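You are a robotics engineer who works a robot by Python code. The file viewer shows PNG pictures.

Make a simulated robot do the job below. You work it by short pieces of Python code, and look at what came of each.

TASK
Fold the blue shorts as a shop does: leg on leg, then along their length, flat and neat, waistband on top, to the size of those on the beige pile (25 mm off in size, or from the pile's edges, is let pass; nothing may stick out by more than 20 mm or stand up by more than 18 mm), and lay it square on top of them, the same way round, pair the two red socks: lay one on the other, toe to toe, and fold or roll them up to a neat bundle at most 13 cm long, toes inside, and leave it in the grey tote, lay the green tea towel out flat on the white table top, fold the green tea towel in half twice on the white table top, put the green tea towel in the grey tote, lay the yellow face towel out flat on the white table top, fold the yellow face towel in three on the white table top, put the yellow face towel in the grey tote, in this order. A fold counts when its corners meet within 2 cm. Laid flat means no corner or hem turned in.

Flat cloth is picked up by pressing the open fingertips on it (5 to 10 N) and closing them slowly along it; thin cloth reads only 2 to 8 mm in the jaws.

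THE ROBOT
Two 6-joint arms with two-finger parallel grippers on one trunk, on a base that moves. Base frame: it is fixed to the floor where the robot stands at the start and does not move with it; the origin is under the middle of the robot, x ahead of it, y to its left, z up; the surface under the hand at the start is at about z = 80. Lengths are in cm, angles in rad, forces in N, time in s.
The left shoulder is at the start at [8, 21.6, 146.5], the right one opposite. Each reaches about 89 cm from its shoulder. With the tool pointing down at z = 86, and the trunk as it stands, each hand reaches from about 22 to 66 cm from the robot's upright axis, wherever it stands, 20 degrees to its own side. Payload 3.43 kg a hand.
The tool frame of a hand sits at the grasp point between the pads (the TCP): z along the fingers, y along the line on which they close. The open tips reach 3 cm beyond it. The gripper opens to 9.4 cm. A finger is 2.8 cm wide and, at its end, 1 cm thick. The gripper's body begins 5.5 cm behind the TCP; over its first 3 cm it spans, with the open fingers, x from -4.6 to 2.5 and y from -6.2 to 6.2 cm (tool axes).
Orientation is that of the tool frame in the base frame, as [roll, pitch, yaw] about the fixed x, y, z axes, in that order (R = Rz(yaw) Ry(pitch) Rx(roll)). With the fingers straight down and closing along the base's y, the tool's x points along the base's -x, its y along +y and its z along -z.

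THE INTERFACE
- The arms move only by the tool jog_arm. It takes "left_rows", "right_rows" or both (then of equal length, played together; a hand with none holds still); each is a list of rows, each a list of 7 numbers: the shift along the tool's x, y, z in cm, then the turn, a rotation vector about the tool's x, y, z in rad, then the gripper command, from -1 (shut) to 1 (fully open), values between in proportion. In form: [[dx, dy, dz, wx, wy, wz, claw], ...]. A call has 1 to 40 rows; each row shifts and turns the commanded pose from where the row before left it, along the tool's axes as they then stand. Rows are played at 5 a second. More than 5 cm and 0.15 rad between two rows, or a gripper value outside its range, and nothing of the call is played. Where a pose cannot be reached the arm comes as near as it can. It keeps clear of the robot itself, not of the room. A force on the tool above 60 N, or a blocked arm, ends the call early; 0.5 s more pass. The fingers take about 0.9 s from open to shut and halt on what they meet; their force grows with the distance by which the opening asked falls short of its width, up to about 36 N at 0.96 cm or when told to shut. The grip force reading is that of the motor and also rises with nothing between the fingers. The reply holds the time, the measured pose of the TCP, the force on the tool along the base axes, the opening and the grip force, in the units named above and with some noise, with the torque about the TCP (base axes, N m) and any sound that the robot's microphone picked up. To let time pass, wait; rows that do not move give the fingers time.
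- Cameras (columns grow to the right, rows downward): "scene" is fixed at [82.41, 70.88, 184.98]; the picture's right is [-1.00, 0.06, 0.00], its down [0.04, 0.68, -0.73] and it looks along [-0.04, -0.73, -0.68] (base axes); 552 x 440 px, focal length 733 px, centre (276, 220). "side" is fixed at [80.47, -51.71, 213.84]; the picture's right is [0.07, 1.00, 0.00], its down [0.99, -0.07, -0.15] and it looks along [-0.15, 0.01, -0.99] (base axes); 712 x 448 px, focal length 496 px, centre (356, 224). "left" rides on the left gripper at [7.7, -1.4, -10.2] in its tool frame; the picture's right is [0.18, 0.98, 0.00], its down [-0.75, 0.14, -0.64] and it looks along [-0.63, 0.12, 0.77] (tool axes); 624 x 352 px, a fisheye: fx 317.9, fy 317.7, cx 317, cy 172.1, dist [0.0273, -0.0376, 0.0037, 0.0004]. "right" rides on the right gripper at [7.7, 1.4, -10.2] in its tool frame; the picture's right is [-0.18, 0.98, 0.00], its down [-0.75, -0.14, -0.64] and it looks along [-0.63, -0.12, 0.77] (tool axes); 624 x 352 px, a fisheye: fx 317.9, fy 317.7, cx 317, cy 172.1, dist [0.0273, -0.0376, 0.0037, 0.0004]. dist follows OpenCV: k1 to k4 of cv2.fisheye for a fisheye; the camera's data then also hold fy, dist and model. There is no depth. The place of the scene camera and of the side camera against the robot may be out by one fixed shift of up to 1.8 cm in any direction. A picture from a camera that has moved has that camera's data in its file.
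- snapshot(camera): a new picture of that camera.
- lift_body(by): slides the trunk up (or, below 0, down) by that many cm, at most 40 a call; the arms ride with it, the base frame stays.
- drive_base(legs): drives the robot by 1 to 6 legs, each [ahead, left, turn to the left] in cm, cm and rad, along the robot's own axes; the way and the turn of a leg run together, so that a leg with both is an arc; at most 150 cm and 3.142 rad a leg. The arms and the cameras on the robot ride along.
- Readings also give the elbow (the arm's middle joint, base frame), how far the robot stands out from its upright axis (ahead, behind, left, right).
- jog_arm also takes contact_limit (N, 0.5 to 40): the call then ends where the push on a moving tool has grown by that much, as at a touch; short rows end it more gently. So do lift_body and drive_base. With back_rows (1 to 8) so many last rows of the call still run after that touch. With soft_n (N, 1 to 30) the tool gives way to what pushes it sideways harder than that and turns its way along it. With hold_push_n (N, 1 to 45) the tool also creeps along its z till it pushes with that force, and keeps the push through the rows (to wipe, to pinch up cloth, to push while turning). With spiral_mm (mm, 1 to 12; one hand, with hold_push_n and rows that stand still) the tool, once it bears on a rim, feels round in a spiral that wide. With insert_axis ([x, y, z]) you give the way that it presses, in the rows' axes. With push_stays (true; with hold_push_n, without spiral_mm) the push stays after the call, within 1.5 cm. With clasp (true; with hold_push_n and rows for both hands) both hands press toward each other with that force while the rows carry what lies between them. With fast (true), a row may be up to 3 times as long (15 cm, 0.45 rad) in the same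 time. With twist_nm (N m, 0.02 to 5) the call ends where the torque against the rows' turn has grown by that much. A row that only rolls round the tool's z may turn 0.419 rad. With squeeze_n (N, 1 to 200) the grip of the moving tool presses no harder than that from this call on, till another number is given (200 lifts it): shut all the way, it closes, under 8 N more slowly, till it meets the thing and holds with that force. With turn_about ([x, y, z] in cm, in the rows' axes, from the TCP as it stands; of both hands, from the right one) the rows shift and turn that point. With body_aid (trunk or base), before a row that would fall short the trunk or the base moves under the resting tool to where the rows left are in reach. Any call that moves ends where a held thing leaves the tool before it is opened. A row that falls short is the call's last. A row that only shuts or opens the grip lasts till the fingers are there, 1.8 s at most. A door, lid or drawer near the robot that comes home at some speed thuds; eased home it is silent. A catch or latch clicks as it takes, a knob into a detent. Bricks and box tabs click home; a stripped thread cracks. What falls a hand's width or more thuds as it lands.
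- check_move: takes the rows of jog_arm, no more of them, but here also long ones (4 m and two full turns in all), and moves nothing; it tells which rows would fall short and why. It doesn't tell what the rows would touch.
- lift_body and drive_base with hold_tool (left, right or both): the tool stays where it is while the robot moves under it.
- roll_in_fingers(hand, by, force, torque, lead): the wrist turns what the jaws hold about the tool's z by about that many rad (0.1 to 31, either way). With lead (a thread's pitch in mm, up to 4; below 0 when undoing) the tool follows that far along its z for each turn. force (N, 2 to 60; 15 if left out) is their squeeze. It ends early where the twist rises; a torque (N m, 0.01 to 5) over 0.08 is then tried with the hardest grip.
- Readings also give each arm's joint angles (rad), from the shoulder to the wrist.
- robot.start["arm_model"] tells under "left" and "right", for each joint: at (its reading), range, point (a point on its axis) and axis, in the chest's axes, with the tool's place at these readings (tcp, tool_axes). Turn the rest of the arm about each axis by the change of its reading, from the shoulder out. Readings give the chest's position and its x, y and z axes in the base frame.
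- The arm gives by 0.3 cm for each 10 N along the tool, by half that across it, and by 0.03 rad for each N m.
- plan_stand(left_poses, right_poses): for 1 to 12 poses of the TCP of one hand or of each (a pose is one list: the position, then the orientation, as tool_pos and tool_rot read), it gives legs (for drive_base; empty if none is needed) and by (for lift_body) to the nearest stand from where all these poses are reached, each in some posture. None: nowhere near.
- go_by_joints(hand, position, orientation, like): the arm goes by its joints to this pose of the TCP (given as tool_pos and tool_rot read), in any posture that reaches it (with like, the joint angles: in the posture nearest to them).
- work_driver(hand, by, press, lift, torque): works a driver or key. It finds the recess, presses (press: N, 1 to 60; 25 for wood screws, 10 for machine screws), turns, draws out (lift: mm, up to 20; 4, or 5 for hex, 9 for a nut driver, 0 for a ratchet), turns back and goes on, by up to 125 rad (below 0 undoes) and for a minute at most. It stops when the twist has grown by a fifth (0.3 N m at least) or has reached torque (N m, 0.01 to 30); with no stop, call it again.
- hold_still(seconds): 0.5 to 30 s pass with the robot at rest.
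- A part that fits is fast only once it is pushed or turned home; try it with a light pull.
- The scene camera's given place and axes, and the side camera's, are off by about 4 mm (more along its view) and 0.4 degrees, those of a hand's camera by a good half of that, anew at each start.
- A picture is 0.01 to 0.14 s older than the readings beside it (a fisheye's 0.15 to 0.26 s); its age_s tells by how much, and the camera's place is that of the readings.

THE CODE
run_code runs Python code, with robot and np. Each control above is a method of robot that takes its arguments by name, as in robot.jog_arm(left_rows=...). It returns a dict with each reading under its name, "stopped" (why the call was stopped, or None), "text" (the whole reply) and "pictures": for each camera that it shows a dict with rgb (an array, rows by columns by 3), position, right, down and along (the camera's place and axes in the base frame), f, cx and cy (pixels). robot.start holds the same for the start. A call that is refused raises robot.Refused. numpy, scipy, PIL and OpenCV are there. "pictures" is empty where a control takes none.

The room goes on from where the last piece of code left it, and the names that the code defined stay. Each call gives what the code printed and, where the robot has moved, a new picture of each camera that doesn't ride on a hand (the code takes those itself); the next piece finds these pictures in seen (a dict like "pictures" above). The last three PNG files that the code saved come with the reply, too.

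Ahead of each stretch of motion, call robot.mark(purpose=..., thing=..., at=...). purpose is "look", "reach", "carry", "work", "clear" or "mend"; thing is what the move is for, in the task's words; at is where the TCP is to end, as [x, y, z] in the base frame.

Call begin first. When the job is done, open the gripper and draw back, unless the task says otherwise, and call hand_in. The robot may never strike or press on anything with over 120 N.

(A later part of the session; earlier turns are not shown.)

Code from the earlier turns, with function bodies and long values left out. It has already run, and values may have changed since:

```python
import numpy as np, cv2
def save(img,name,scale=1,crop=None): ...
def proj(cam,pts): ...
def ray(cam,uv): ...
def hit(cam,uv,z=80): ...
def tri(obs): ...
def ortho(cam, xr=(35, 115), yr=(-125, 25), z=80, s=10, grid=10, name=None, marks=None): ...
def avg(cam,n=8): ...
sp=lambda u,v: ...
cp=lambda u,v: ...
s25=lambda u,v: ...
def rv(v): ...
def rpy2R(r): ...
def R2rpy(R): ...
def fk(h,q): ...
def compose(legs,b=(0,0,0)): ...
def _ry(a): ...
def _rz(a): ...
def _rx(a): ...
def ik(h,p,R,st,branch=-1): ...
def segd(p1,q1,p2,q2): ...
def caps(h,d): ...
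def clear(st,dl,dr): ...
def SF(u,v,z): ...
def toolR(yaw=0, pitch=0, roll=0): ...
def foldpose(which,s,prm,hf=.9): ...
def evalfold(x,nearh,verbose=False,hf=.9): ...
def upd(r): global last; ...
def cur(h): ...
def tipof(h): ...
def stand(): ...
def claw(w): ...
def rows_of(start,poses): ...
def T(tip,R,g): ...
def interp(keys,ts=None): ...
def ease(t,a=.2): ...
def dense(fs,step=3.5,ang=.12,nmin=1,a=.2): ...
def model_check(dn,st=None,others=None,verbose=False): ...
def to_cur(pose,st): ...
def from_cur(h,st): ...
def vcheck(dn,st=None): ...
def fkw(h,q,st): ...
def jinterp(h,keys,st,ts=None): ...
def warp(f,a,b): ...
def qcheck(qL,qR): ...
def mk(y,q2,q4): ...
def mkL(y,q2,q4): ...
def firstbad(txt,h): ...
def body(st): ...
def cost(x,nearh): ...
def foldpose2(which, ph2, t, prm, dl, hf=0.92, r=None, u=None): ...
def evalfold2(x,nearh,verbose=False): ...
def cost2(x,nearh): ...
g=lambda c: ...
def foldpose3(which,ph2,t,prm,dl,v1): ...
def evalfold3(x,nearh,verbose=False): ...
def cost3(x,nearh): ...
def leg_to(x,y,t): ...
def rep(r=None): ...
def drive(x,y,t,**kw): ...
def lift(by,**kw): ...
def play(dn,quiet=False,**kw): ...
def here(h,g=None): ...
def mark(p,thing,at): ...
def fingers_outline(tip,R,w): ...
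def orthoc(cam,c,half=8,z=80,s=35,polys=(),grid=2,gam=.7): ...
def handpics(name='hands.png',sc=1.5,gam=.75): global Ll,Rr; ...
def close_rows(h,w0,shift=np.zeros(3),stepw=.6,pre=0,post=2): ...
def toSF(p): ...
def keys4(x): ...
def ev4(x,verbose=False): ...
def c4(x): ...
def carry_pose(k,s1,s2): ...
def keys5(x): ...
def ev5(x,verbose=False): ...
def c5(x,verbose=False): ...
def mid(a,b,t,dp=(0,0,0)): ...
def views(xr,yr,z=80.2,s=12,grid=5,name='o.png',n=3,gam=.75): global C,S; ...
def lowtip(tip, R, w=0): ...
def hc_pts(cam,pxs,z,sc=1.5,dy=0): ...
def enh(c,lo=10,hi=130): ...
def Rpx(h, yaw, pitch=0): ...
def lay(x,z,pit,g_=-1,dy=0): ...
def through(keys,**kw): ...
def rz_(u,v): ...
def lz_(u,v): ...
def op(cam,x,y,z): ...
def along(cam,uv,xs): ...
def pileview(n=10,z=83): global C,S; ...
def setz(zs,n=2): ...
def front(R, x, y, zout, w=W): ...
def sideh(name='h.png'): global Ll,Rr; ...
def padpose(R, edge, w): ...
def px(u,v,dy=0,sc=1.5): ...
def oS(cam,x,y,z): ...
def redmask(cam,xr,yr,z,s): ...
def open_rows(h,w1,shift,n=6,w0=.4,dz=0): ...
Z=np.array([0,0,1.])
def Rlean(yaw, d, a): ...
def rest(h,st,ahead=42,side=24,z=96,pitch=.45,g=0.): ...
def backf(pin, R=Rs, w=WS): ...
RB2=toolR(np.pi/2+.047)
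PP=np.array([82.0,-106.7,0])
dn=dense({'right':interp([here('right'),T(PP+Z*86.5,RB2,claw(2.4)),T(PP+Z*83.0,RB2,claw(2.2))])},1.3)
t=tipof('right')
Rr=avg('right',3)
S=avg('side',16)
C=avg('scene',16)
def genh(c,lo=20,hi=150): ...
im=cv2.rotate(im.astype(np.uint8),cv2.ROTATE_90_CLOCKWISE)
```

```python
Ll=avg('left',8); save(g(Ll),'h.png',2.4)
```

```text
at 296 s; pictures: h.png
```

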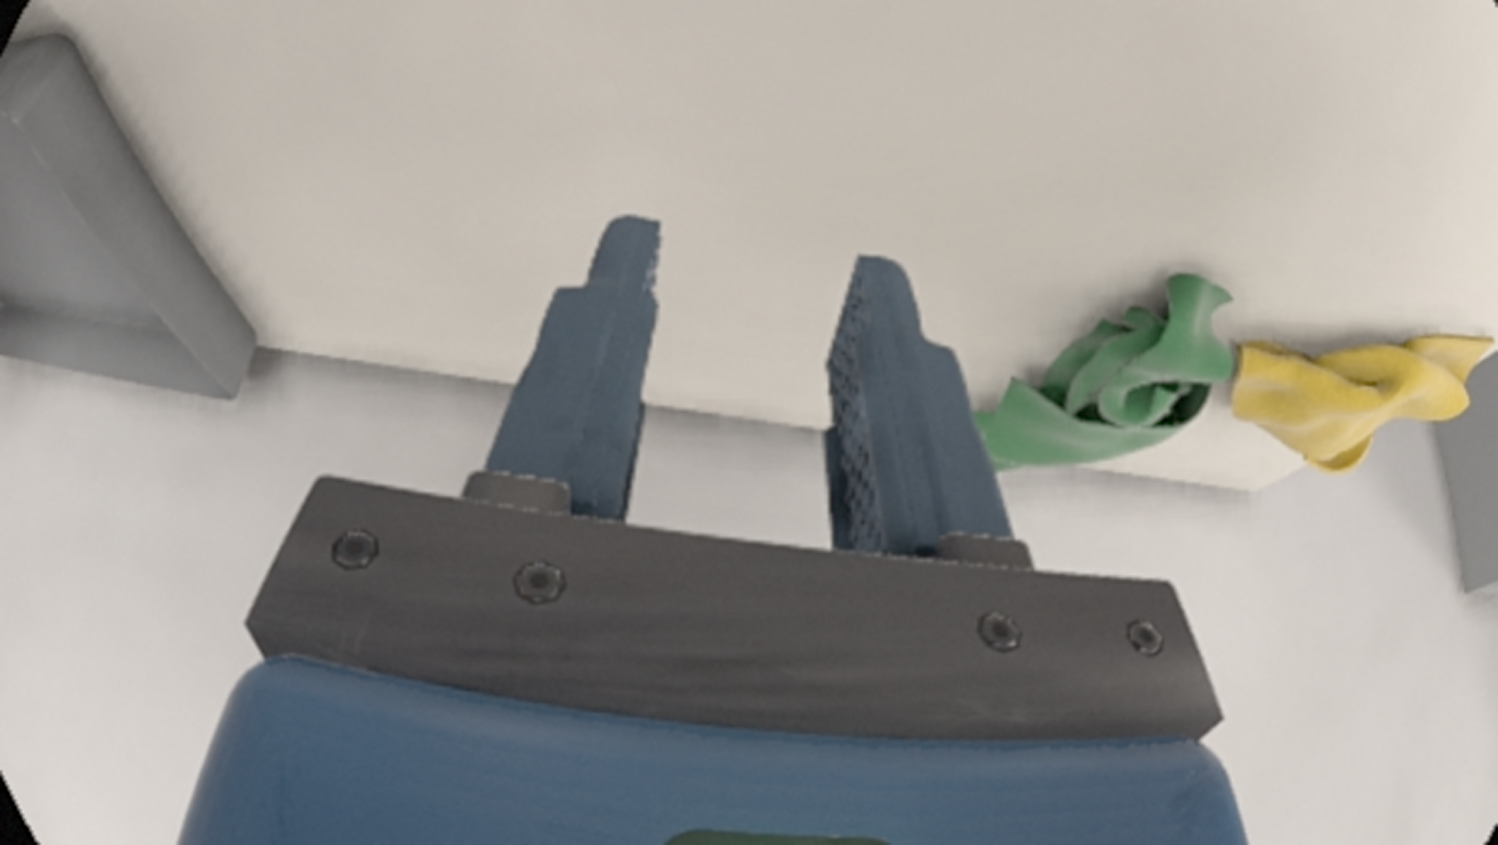

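```python
def spx(u,v): # from the turned side crop
    return (468+(v+.5)/11-.5, 268+129-((u+.5)/11-.5))
def cpx(u,v): return (105+(u+.5)/8-.5,285+(v+.5)/8-.5)
for n,obs in dict(C1=[(Ll,px(1012,378,0,2.4)),(S,spx(690,130))],C2=[(C,cpx(92,497)),(S,spx(135,560))],
  hem=[(C,cpx(1045,495)),(S,spx(1030,590))],tipA=[(C,cpx(1318,408)),(S,spx(1290,392)),(Ll,px(1232,298,0,2.4))],
  tipB=[(C,cpx(1265,285)),(S,spx(1245,440))],foldend=[(C,cpx(330,195)),(S,spx(312,268))],nose=[(C,cpx(1250,105)),(S,spx(1305,185))],
  c5=[(Ll,px(1105,320,0,2.4)),(S,spx(1065,153))],c6=[(C,cpx(1035,272)),(S,spx(1028,440))]).items():
    p,e=tri(obs); print(n,p.round(2),np.round(e,2))
save(g(Ll),'h.png',10,(400,105,520,205))
```

```text
C1 [ 91.75 -20.02  80.55] [0.07 0.07]
C2 [105.65 -10.83  79.46] [0.31 0.31]
hem [84.6  -8.26 81.25] [0.13 0.13]
tipA [ 78.36 -11.72  79.78] [0.31 0.44 0.27]
tipB [ 79.43 -11.97  83.55] [0.28 0.28]
foldend [100.75 -17.78  81.25] [0.2 0.2]
nose [ 78.55 -17.72  83.02] [1.23 1.23]
c5 [ 82.95 -18.52  80.71] [0.02 0.02]
c6 [ 84.49 -12.57  83.64] [0.29 0.29]
at 296 s; pictures: h.png
```

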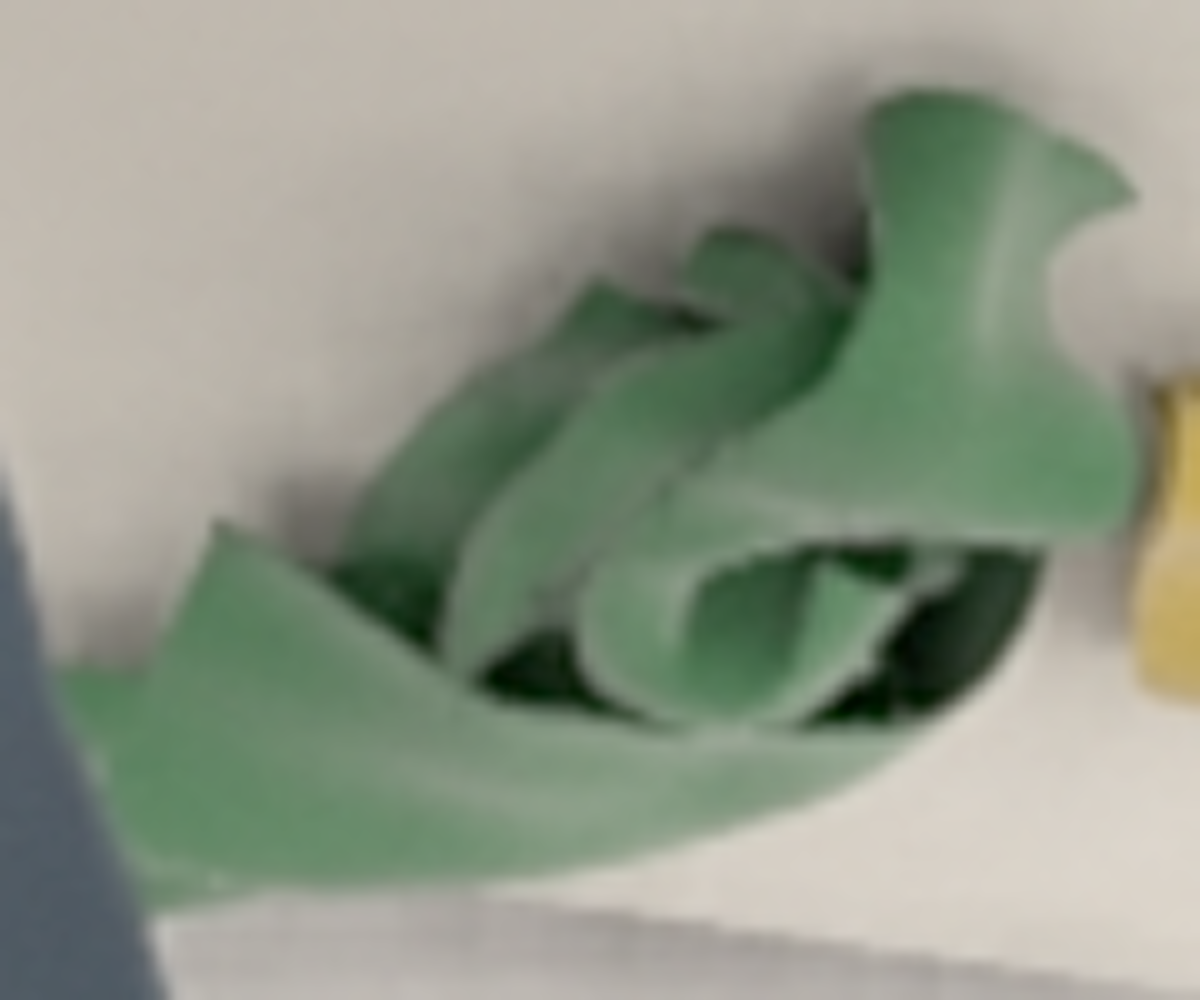

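```python
ST4=np.array([24,-42,.04,stand()[3]]); C1=np.array([91.75,-20.02,80.3]); Y1=-.47; D1=np.array([-np.sin(Y1),np.cos(Y1),0]); R1=toolR(Y1,.35)
PG=C1+D1*2.0
print(ik('left',*T(PG,R1,0)[:2],ST4)[:2])
aL=here('left'); bL=to_cur(T(PG-R1[:,2]*9,R1,claw(4)),ST4); aR=here('right'); bR=rest('right',stand(),g=claw(4))
dn=dense({'left':interp([aL,bL]),'right':interp([aR,mid(aR,bR,.3,(0,0,1.5)),bR])},3,.12); print(len(dn['left']),model_check(dn)); tx=vcheck(dn); print(tx[:200])
if 'short' not in tx:
    mark('reach','green tea towel',PG+Z*3); play(dn,quiet=True); drive(*ST4[:3])
    Ll=avg('left',4); save(g(Ll),'h.png',2.4)
```

```text
(array([ 0.06174552,  0.68958996,  0.        ,  0.54394257,  0.23039263, -0.94842734, -0.67956159]), np.float64(0.08520131396662549))
17 ((np.float64(0.14), 'right', 5, array([ 0.38,  0.26,  0.  ,  1.71,  0.14, -1.87, -1.42]), np.float64(-18.0)), (np.float64(7.0), 'Rfa-col', 16))
every row is in reach
t 301.8 stopped: None | stand [ 23.89 -42.44   0.04 141.96]
  left tip [ 89.76 -17.31  88.71] F [1.0, -3.6, 1.1] w 4.05 ff 0.1 q [ 0.1   0.48  0.    1.18  0.2  -1.38 -0.61]
  right tip [ 66.84 -64.79  96.03] F [0.4, -1.0, 0.7] w 3.96 ff 0.0 q [ 0.1  -0.26  0.    2.31  0.04 -1.6  -0.09]
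at 302 s; pictures: scene, side, h.png
```

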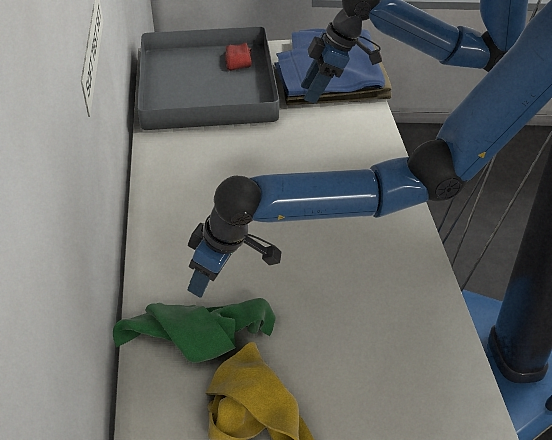

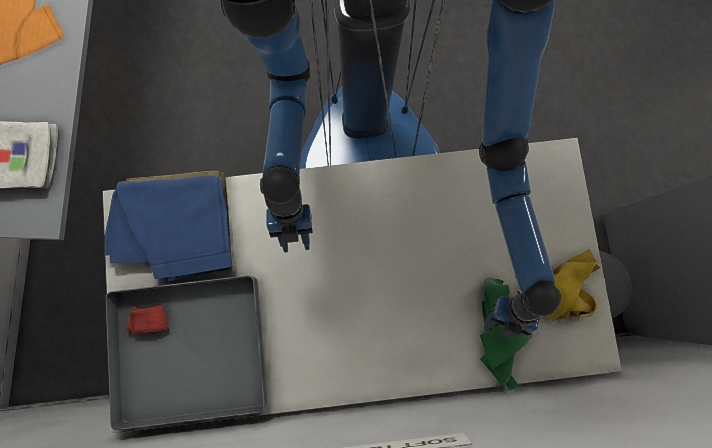

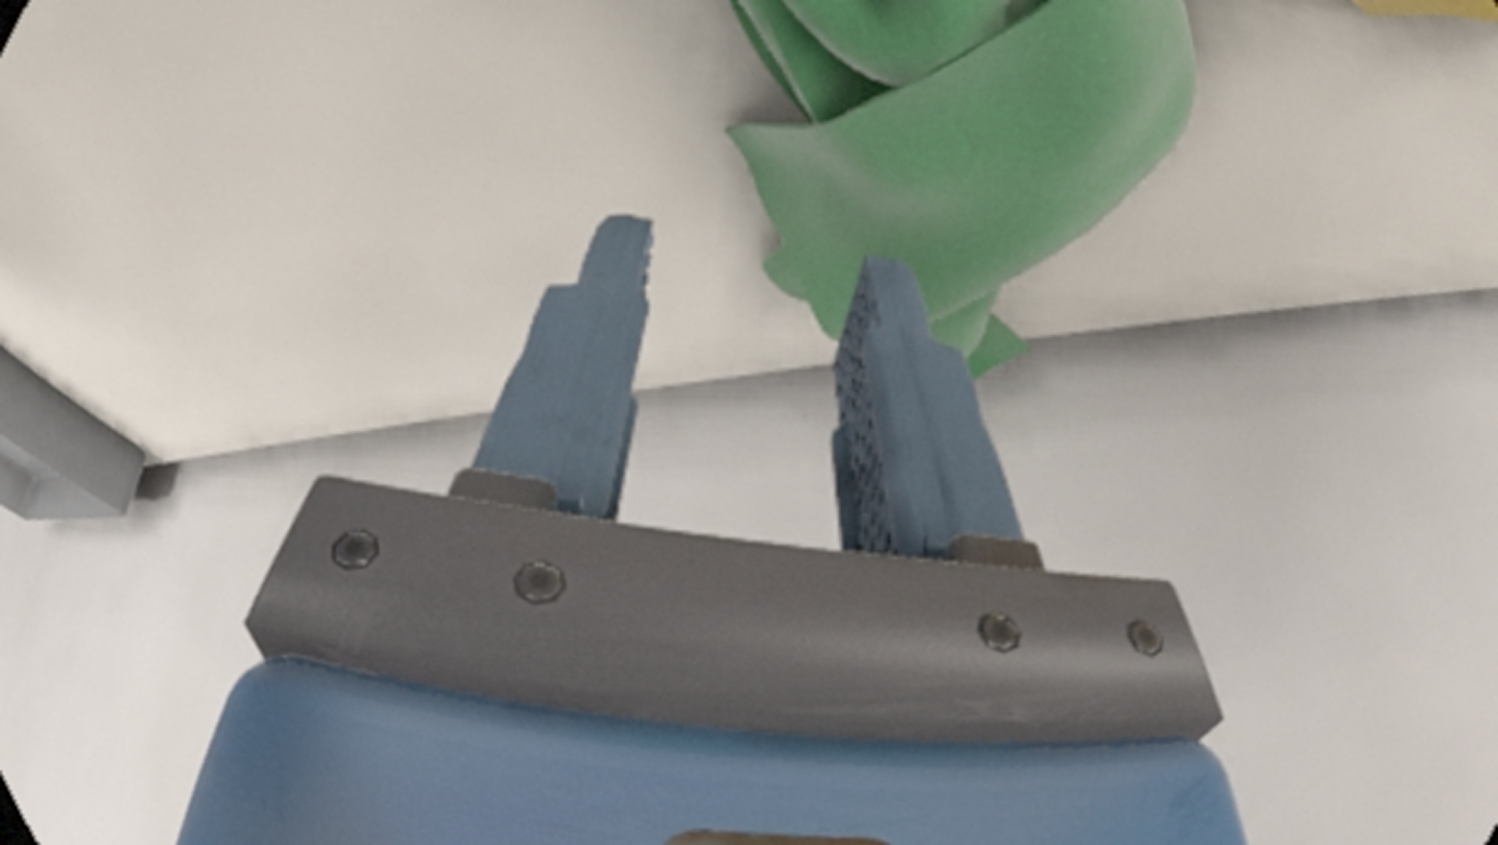

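```python
print(tri([(Ll,px(726,130,0,2.4)),(S,spx(690,130))]))
def on_edge(camA,uvA,camB,polyB):
    # point of camA's ray that lies on the polyline seen by camB
    best=None
    for a,b in zip(polyB[:-1],polyB[1:]):
        for t in np.linspace(0,1,60):
            p,e=tri([(camA,uvA),(camB,np.array(a)*(1-t)+np.array(b)*t)])
            if best is None or e[0]<best[1]: best=(p,e[0])
    return best[0].round(2),round(best[1],2)
hem1=[spx(690,130),spx(745,225),spx(830,380),spx(910,505)]; hem2=[spx(690,130),spx(505,188),spx(312,268)]
for uv in [(770,123),(815,122),(890,88),(970,45)]: print(uv,on_edge(Ll,px(*uv,0,2.4),S,hem1))
for uv in [(750,170),(765,205),(780,240)]: print(uv,on_edge(Ll,px(*uv,0,2.4),S,hem2))
im=cv2.resize(g(Ll).astype(np.uint8),None,fx=2.4,fy=2.4,interpolation=cv2.INTER_CUBIC)
for pl in fingers_outline(lowtip(PG,R1,4),R1,4):
    cv2.polylines(im,[(proj(Ll,np.array(pl))*2.4+.7).astype(np.int32)],True,(255,255,0),1)
save(im,'h.png',3,(620,0,1050,330))
```

```text
(array([ 91.835979  , -19.77579717,  80.21789811]), [np.float64(0.12397572378746659), np.float64(0.12397572378747575)])
(770, 123) (array([ 90.27, -17.67,  82.57]), np.float64(0.0))
(815, 122) (array([ 89.32, -16.2 ,  84.15]), np.float64(0.0))
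(890, 88) (array([ 88.36, -14.3 ,  84.62]), np.float64(0.01))
(970, 45) (array([ 87.32, -12.47,  84.98]), np.float64(0.01))
(750, 170) (array([ 93.68, -19.47,  80.22]), np.float64(0.01))
(765, 205) (array([ 94.9 , -19.31,  80.65]), np.float64(0.01))
(780, 240) (array([ 96.12, -19.14,  81.12]), np.float64(0.01))
at 302 s; pictures: h.png
```

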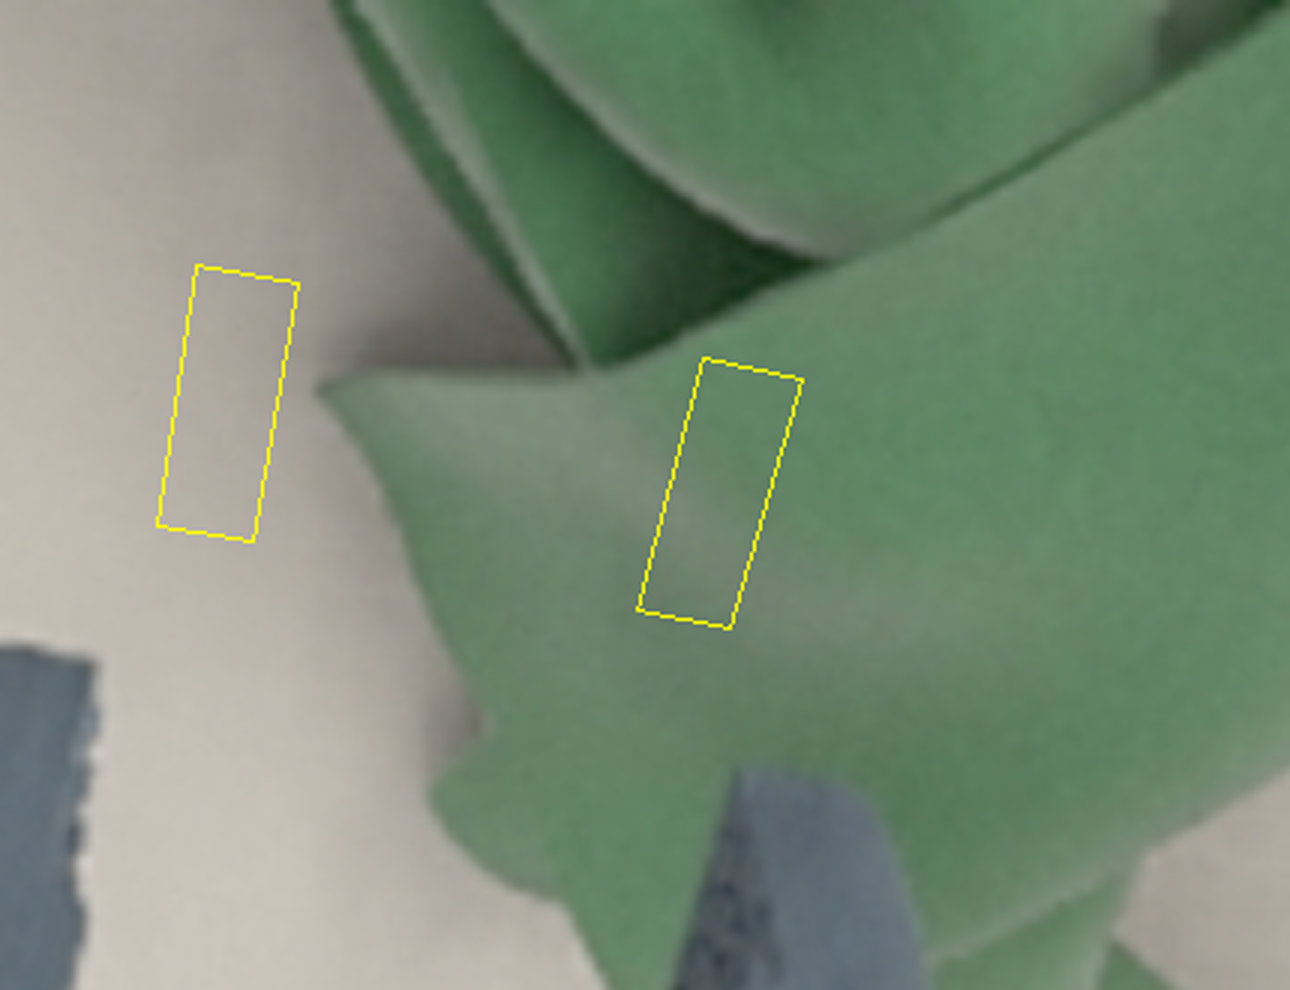

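```python
R1=toolR(Y1,.06); PG=np.array([91.85,-19.9,0])+D1*.25+np.array([np.cos(Y1),np.sin(Y1),0])*.15
dn=dense({'left':interp([here('left'),T(PG+Z*89.6,R1,claw(4.2))])},2,.08); print(model_check(dn),vcheck(dn)[:100])
mark('reach','green tea towel',PG+Z*83.2); play(dn,quiet=True); lift(-8)
Ll=avg('left',4); save(g(Ll),'h.png',2.4)
```

```text
((np.float64(0.18), 'left', 4, array([-0.02,  0.8 ,  0.  ,  0.68,  0.03, -1.43, -0.5 ]), np.float64(-1.8)), (np.float64(7.1), 'Rfa-col', 4)) every row is in reach
t 304.7 stopped: None | stand [ 23.88 -42.7    0.04 134.01]
  left tip [ 92.09 -19.96  81.71] F [3.0, -1.3, -0.2] w 4.05 ff 0.0 q [-0.01  0.79  0.    0.7   0.03 -1.44 -0.5 ]
  right tip [ 66.85 -64.98  88.09] F [-1.1, 1.3, 1.4] w 3.96 ff 0.0 q [ 0.1  -0.26  0.    2.31  0.04 -1.6  -0.09]
at 305 s; pictures: scene, side, h.png
```

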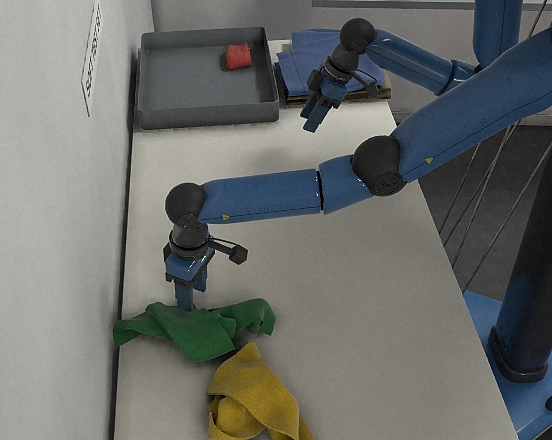

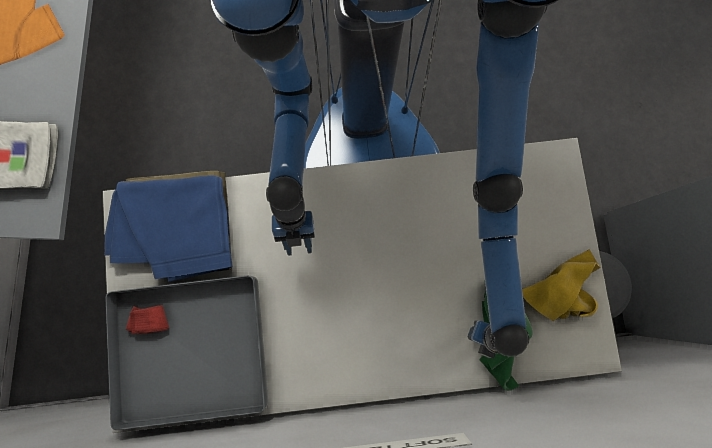

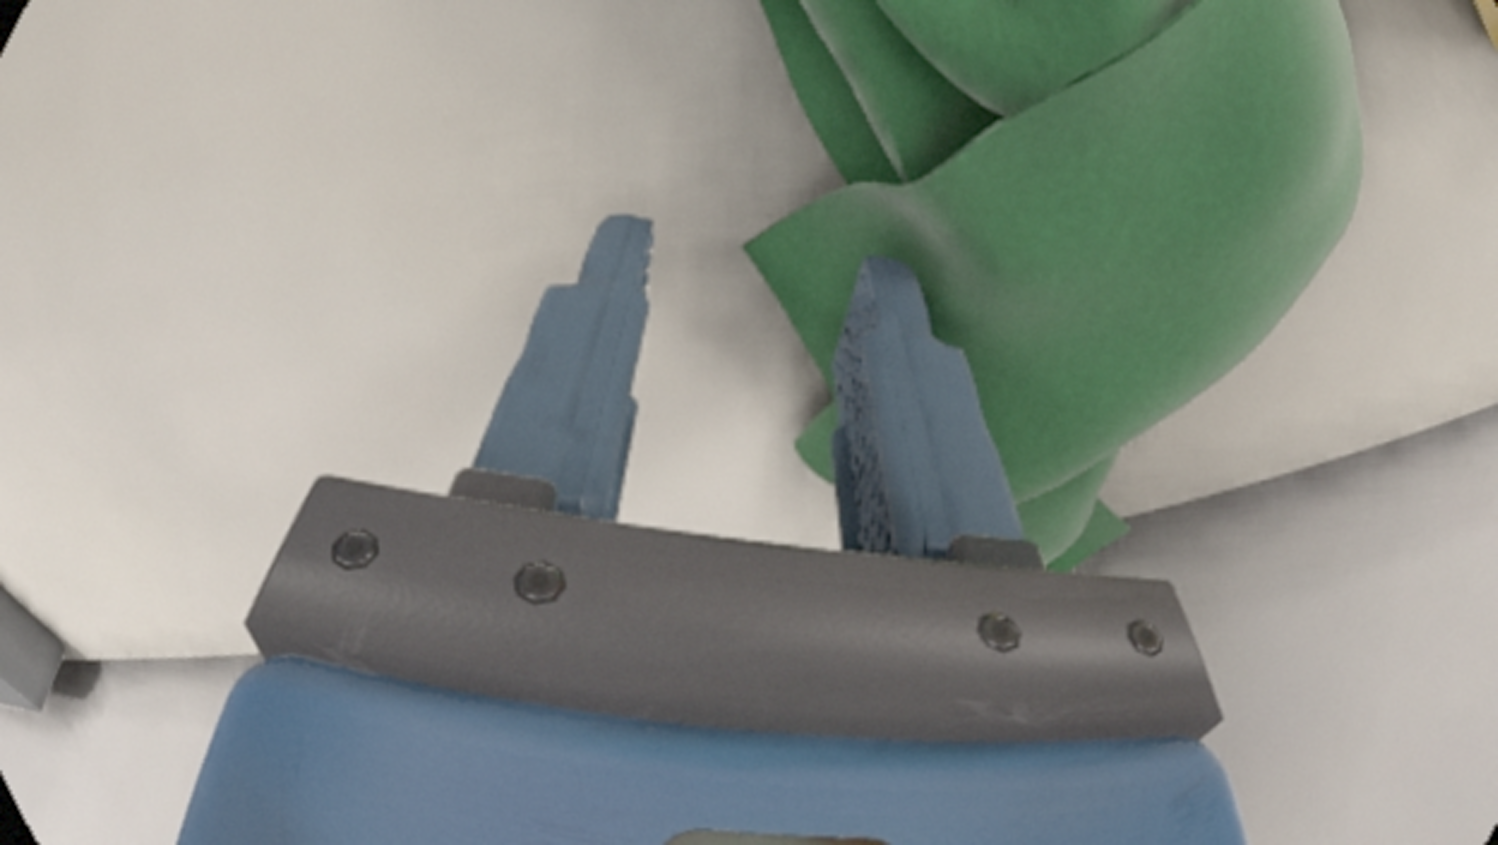

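```python
t=tipof('left'); tt=t+D1*.25+np.array([np.cos(Y1),np.sin(Y1),0])*-.2; tt[2]=80.7
play({'left':[T((t+tt)/2,R1,claw(4.05)),T(tt,R1,claw(4.05))]},quiet=True)
r=play({'left':[here('left')]*6},hold_push_n=6)
Ll=avg('left',4); save(g(Ll),'h.png',2.4)
```

```text
t 307.3 stopped: None | stand [ 23.82 -42.72   0.04 134.01]
  left tip [ 92.1  -19.61  80.4 ] F [1.0, 0.5, 4.8] w 4.05 ff 0.1 q [-0.01  0.81  0.    0.62  0.02 -1.38 -0.51]
  right tip [ 66.77 -64.98  88.01] F [-0.8, 1.5, 1.7] w 3.96 ff 0.1 q [ 0.1  -0.26  0.    2.31  0.04 -1.6  -0.09]
  >> left_mean force [1.22, 0.22, 3.5]
  >> right_mean force [-0.79, 1.53, 1.64]
  >> left joints allow a turn about the tool's z of [2.443, -3.491]
  err {'left': array([ 0.07, -0.01, -0.24])}
at 307 s; pictures: scene, side, h.png
```

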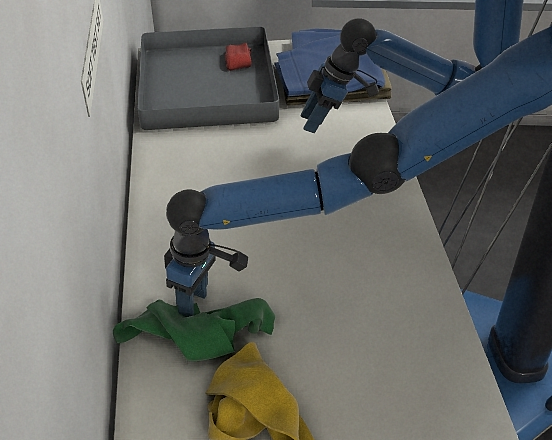

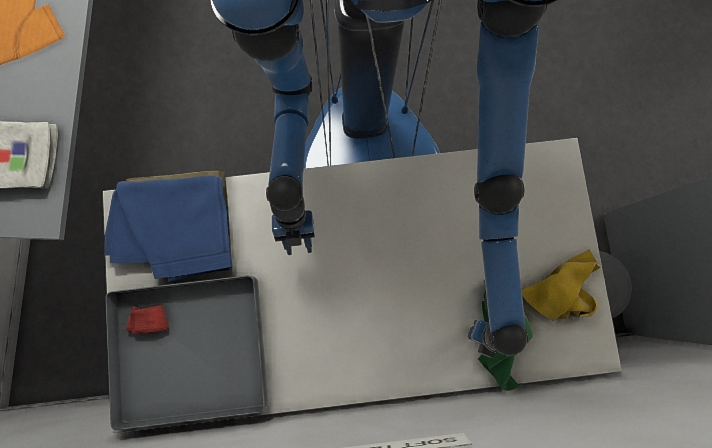

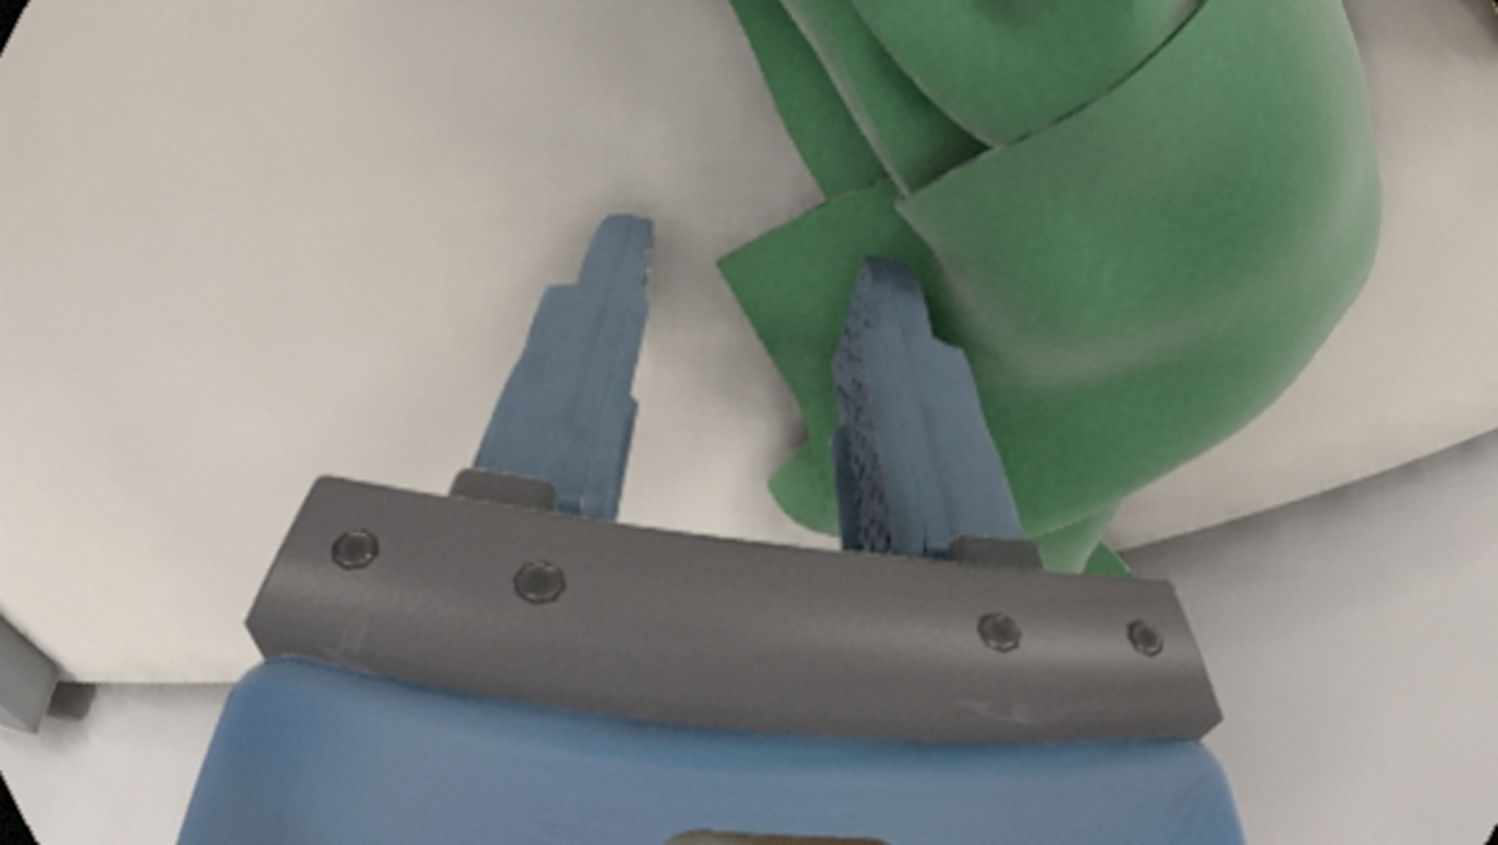

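```python
Rt=rv(np.cross(Z,-D1)*.11)@R1; t=tipof('left'); tin=t+D1*2.3
tc=tin-Rt[:,1]*np.sign(Rt[:,1]@D1)*2.3+Z*.15
mark('reach','green tea towel',tin+Z*3)
play({'left':[mid(here('left'),T(tc,Rt,claw(4.05)),.5),T(tc,Rt,claw(4.05))]},quiet=True)
yv=Rt[:,1]*np.sign(Rt[:,1]@D1)
r=play({'left':close_rows('left',4.05,yv*1.7,.5,pre=3)},hold_push_n=6)
Ll=avg('left',4); save(g(Ll),'h.png',2.4)
```

```text
t 311.0 stopped: None | stand [ 23.78 -42.75   0.04 134.01]
  left tip [ 92.8  -18.21  80.28] F [-2.1, -3.0, 4.6] w 0.2 ff 35.7 q [-0.02  0.8   0.    0.65 -0.07 -1.34 -0.48]
  right tip [ 66.74 -65.    88.03] F [-0.8, 1.4, 1.9] w 3.96 ff 0.1 q [ 0.1  -0.26  0.    2.31  0.04 -1.6  -0.09]
  >> left joints allow a turn about the tool's z of [2.443, -3.491]
  err {'left': array([ 0.04,  0.02, -0.25])}
at 311 s; pictures: scene, side, h.png
```

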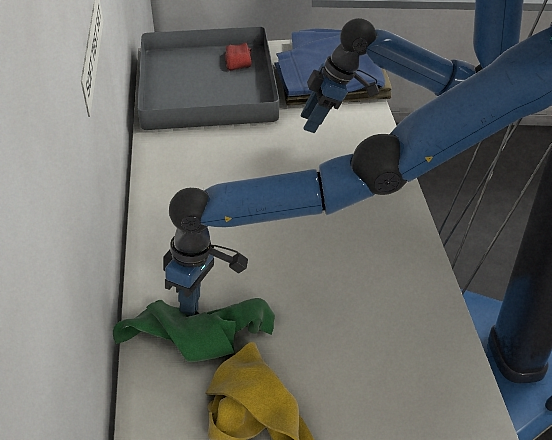

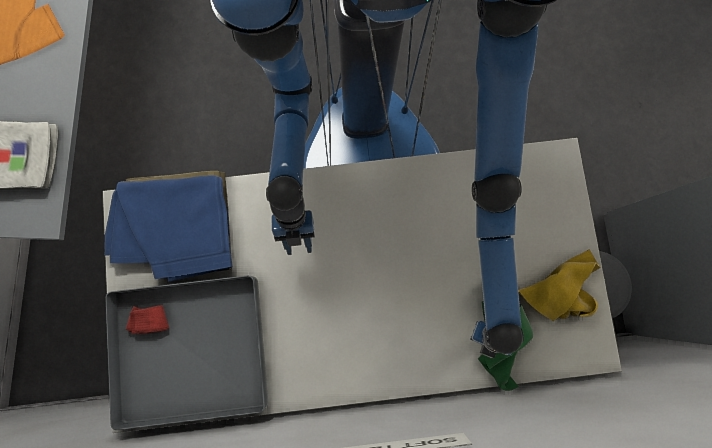

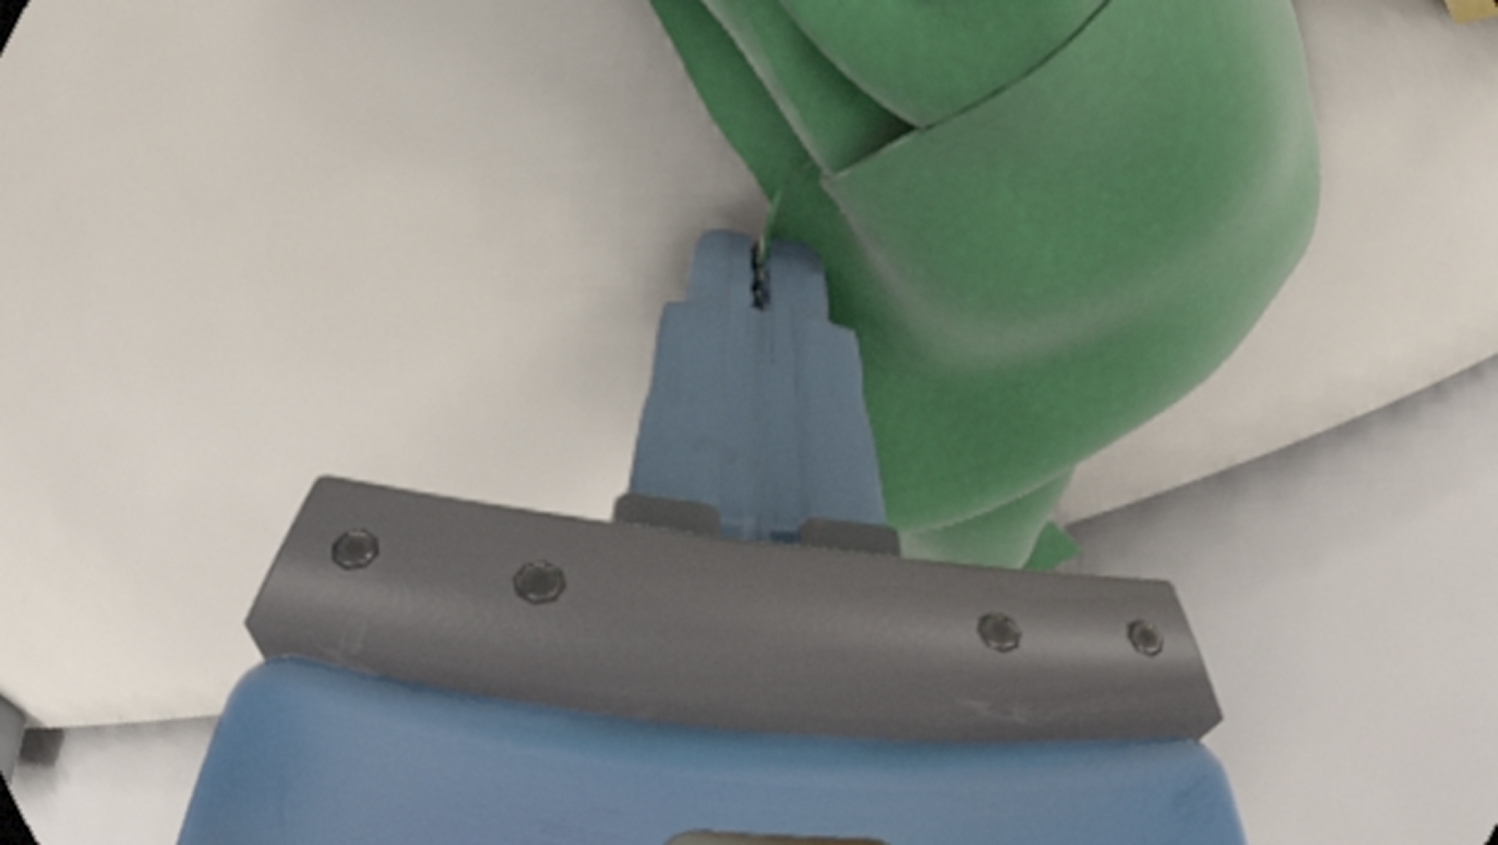

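```python
a=here('left',-1.); b=T([80,-33,104],Rpx('left',-.25,.75),-1.)
k=[a,(a[0]+[-.8,-.8,4],a[1],-1.),mid(a,b,.55,(0,0,1)),b]
dn=dense({'left':interp(k)},2.6,.1); print(len(dn['left']),model_check(dn)); tx=vcheck(dn); print(tx[:200])
if 'short' not in tx:
    mark('carry','green tea towel',b[0]+Z*15); play(dn); lift(15)
    handpics(); S=avg('side',3); C=avg('scene',3); save(g(C),'c.png',2.4)
```

```text
21 ((np.float64(0.16), 'left', 0, array([-0.03,  0.79,  0.  ,  0.66, -0.07, -1.35, -0.48]), np.float64(-1.6)), (np.float64(6.1), 'Relbow-table', 20))
every row is in reach
t 315.7 stopped: None | stand [ 23.88 -42.71   0.04 134.  ]
  left tip [ 80.05 -32.89 103.82] F [1.1, 0.2, -0.1] w 0.2 ff 36.0 q [-0.27  0.21  0.    2.23  0.02 -1.69 -1.58]
  right tip [ 66.81 -64.98  88.  ] F [-1.1, 1.2, 1.4] w 3.96 ff 0.0 q [ 0.1  -0.26  0.    2.31  0.04 -1.6  -0.09]
  >> left joints allow a turn about the tool's z of [1.396, -4.538]
  err {'left': array([ 0.06,  0.12, -0.18])}
t 318.1 stopped: None | stand [ 23.88 -42.7    0.04 148.98]
  left tip [ 80.08 -32.87 118.79] F [-0.1, 0.5, -1.3] w 0.2 ff 36.0 q [-0.27  0.21  0.    2.22  0.02 -1.69 -1.58]
  right tip [ 66.8  -64.97 102.96] F [-0.2, -0.4, 0.5] w 3.96 ff 0.0 q [ 0.1  -0.26  0.    2.31  0.04 -1.6  -0.09]
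at 320 s; pictures: scene, side, hands.png, c.png
```

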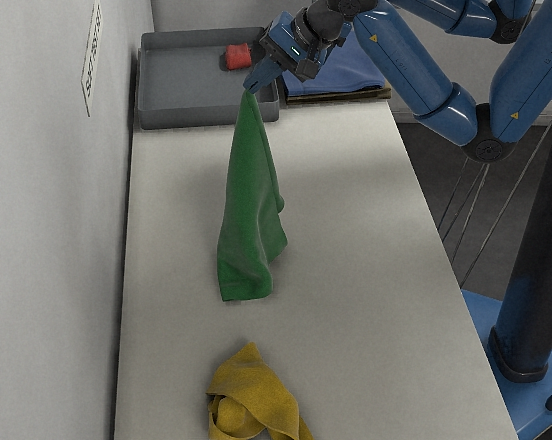

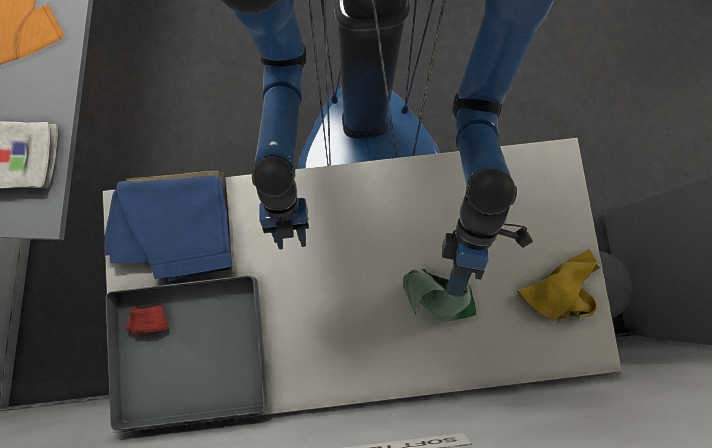

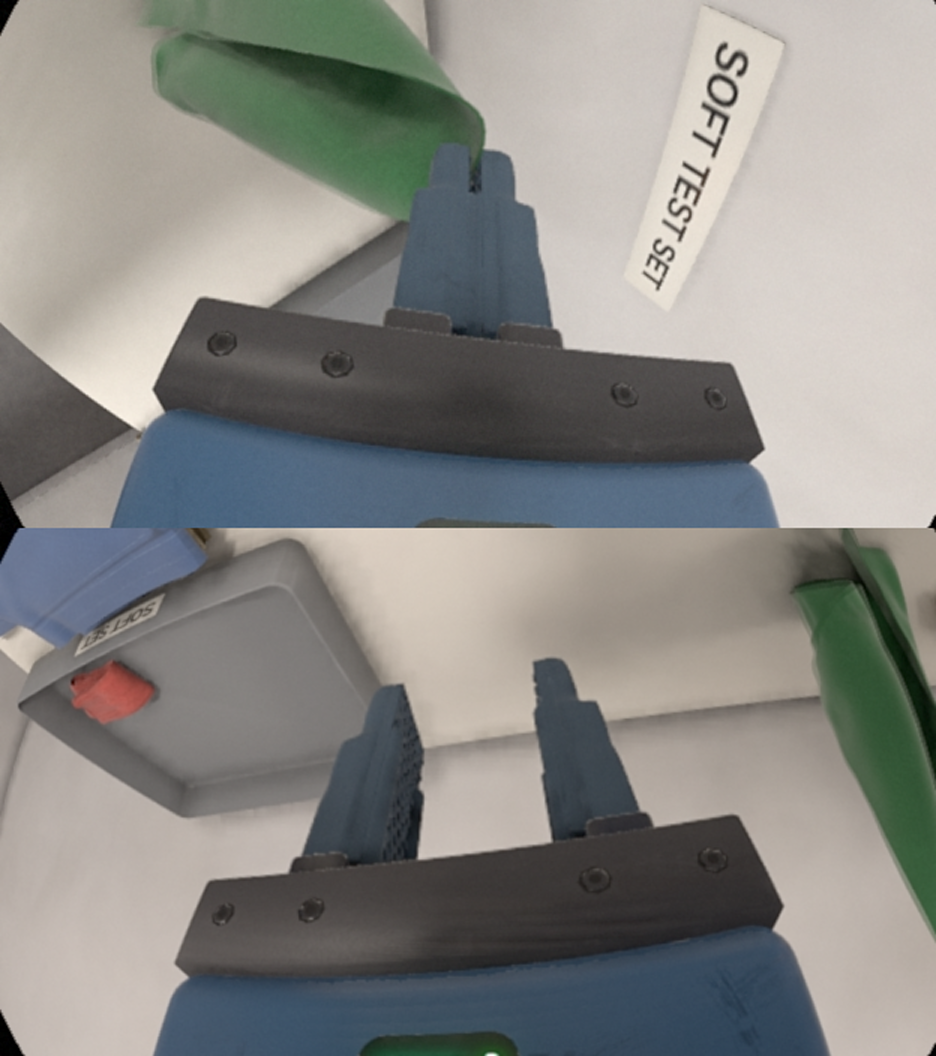

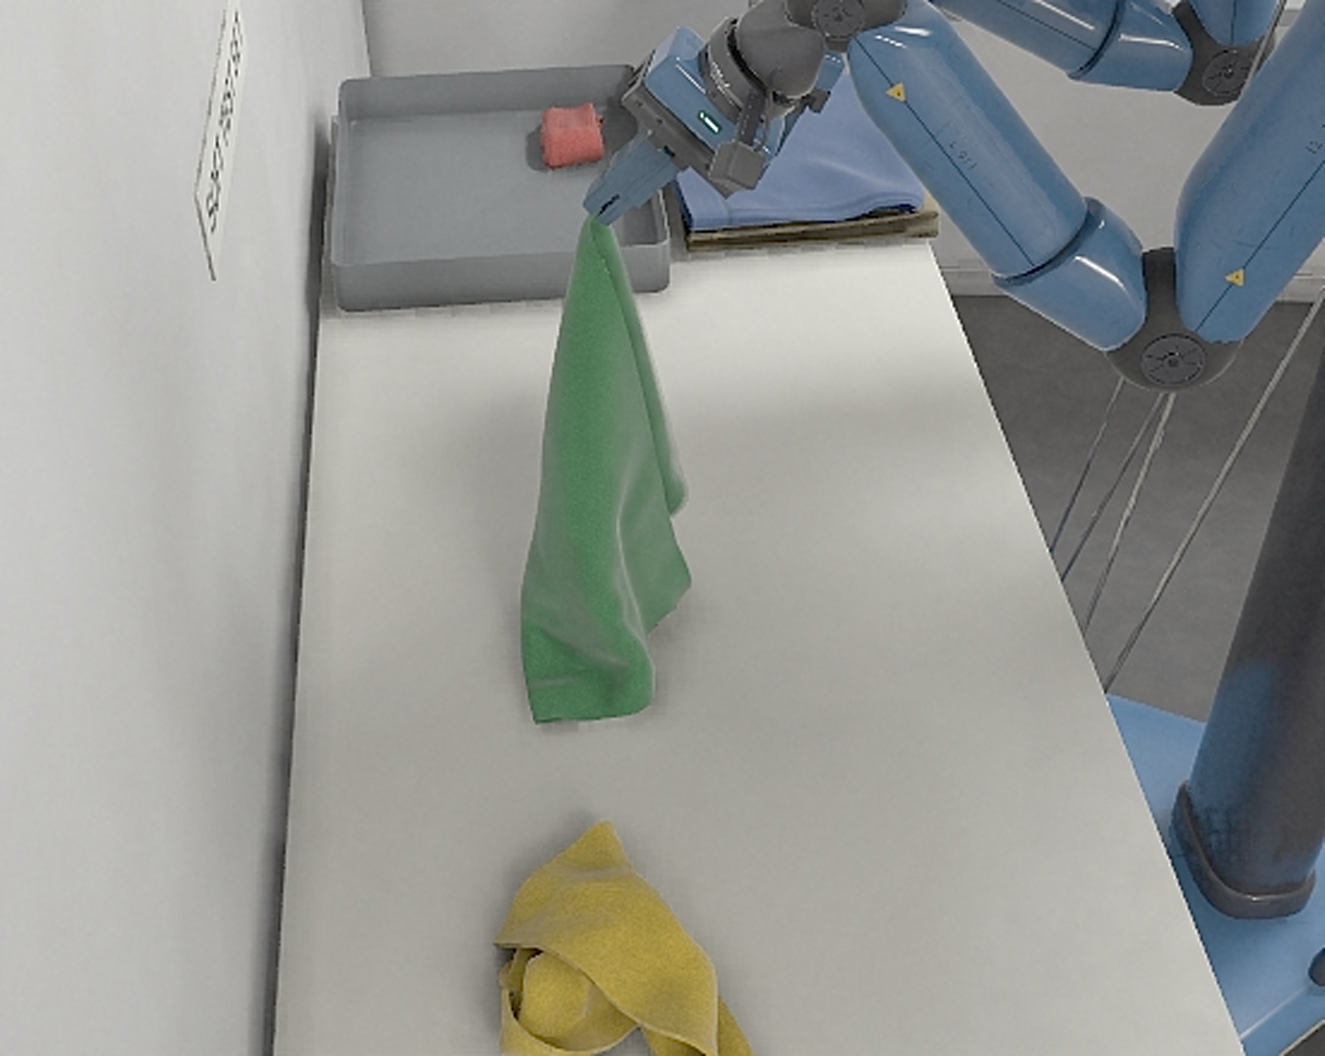

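```python
Rr=avg('right',8); Ll=avg('left',8); S=avg('side',10); C=avg('scene',10)
a=cv2.resize(genh(Rr,10,150)[0:160,500:624].astype(np.uint8),None,fx=6,fy=6,interpolation=cv2.INTER_CUBIC)
b=cv2.resize(genh(C,10,130)[150:310,200:310].astype(np.uint8),None,fx=6,fy=6,interpolation=cv2.INTER_CUBIC)
save(np.hstack([a,b]),'h.png')
save(genh(S,10,150),'s.png',11,(395,255,485,330)); save(genh(Ll,10,170),'l.png',5,(70,0,340,160))
```

```text
at 321 s; pictures: h.png, s.png, l.png
```

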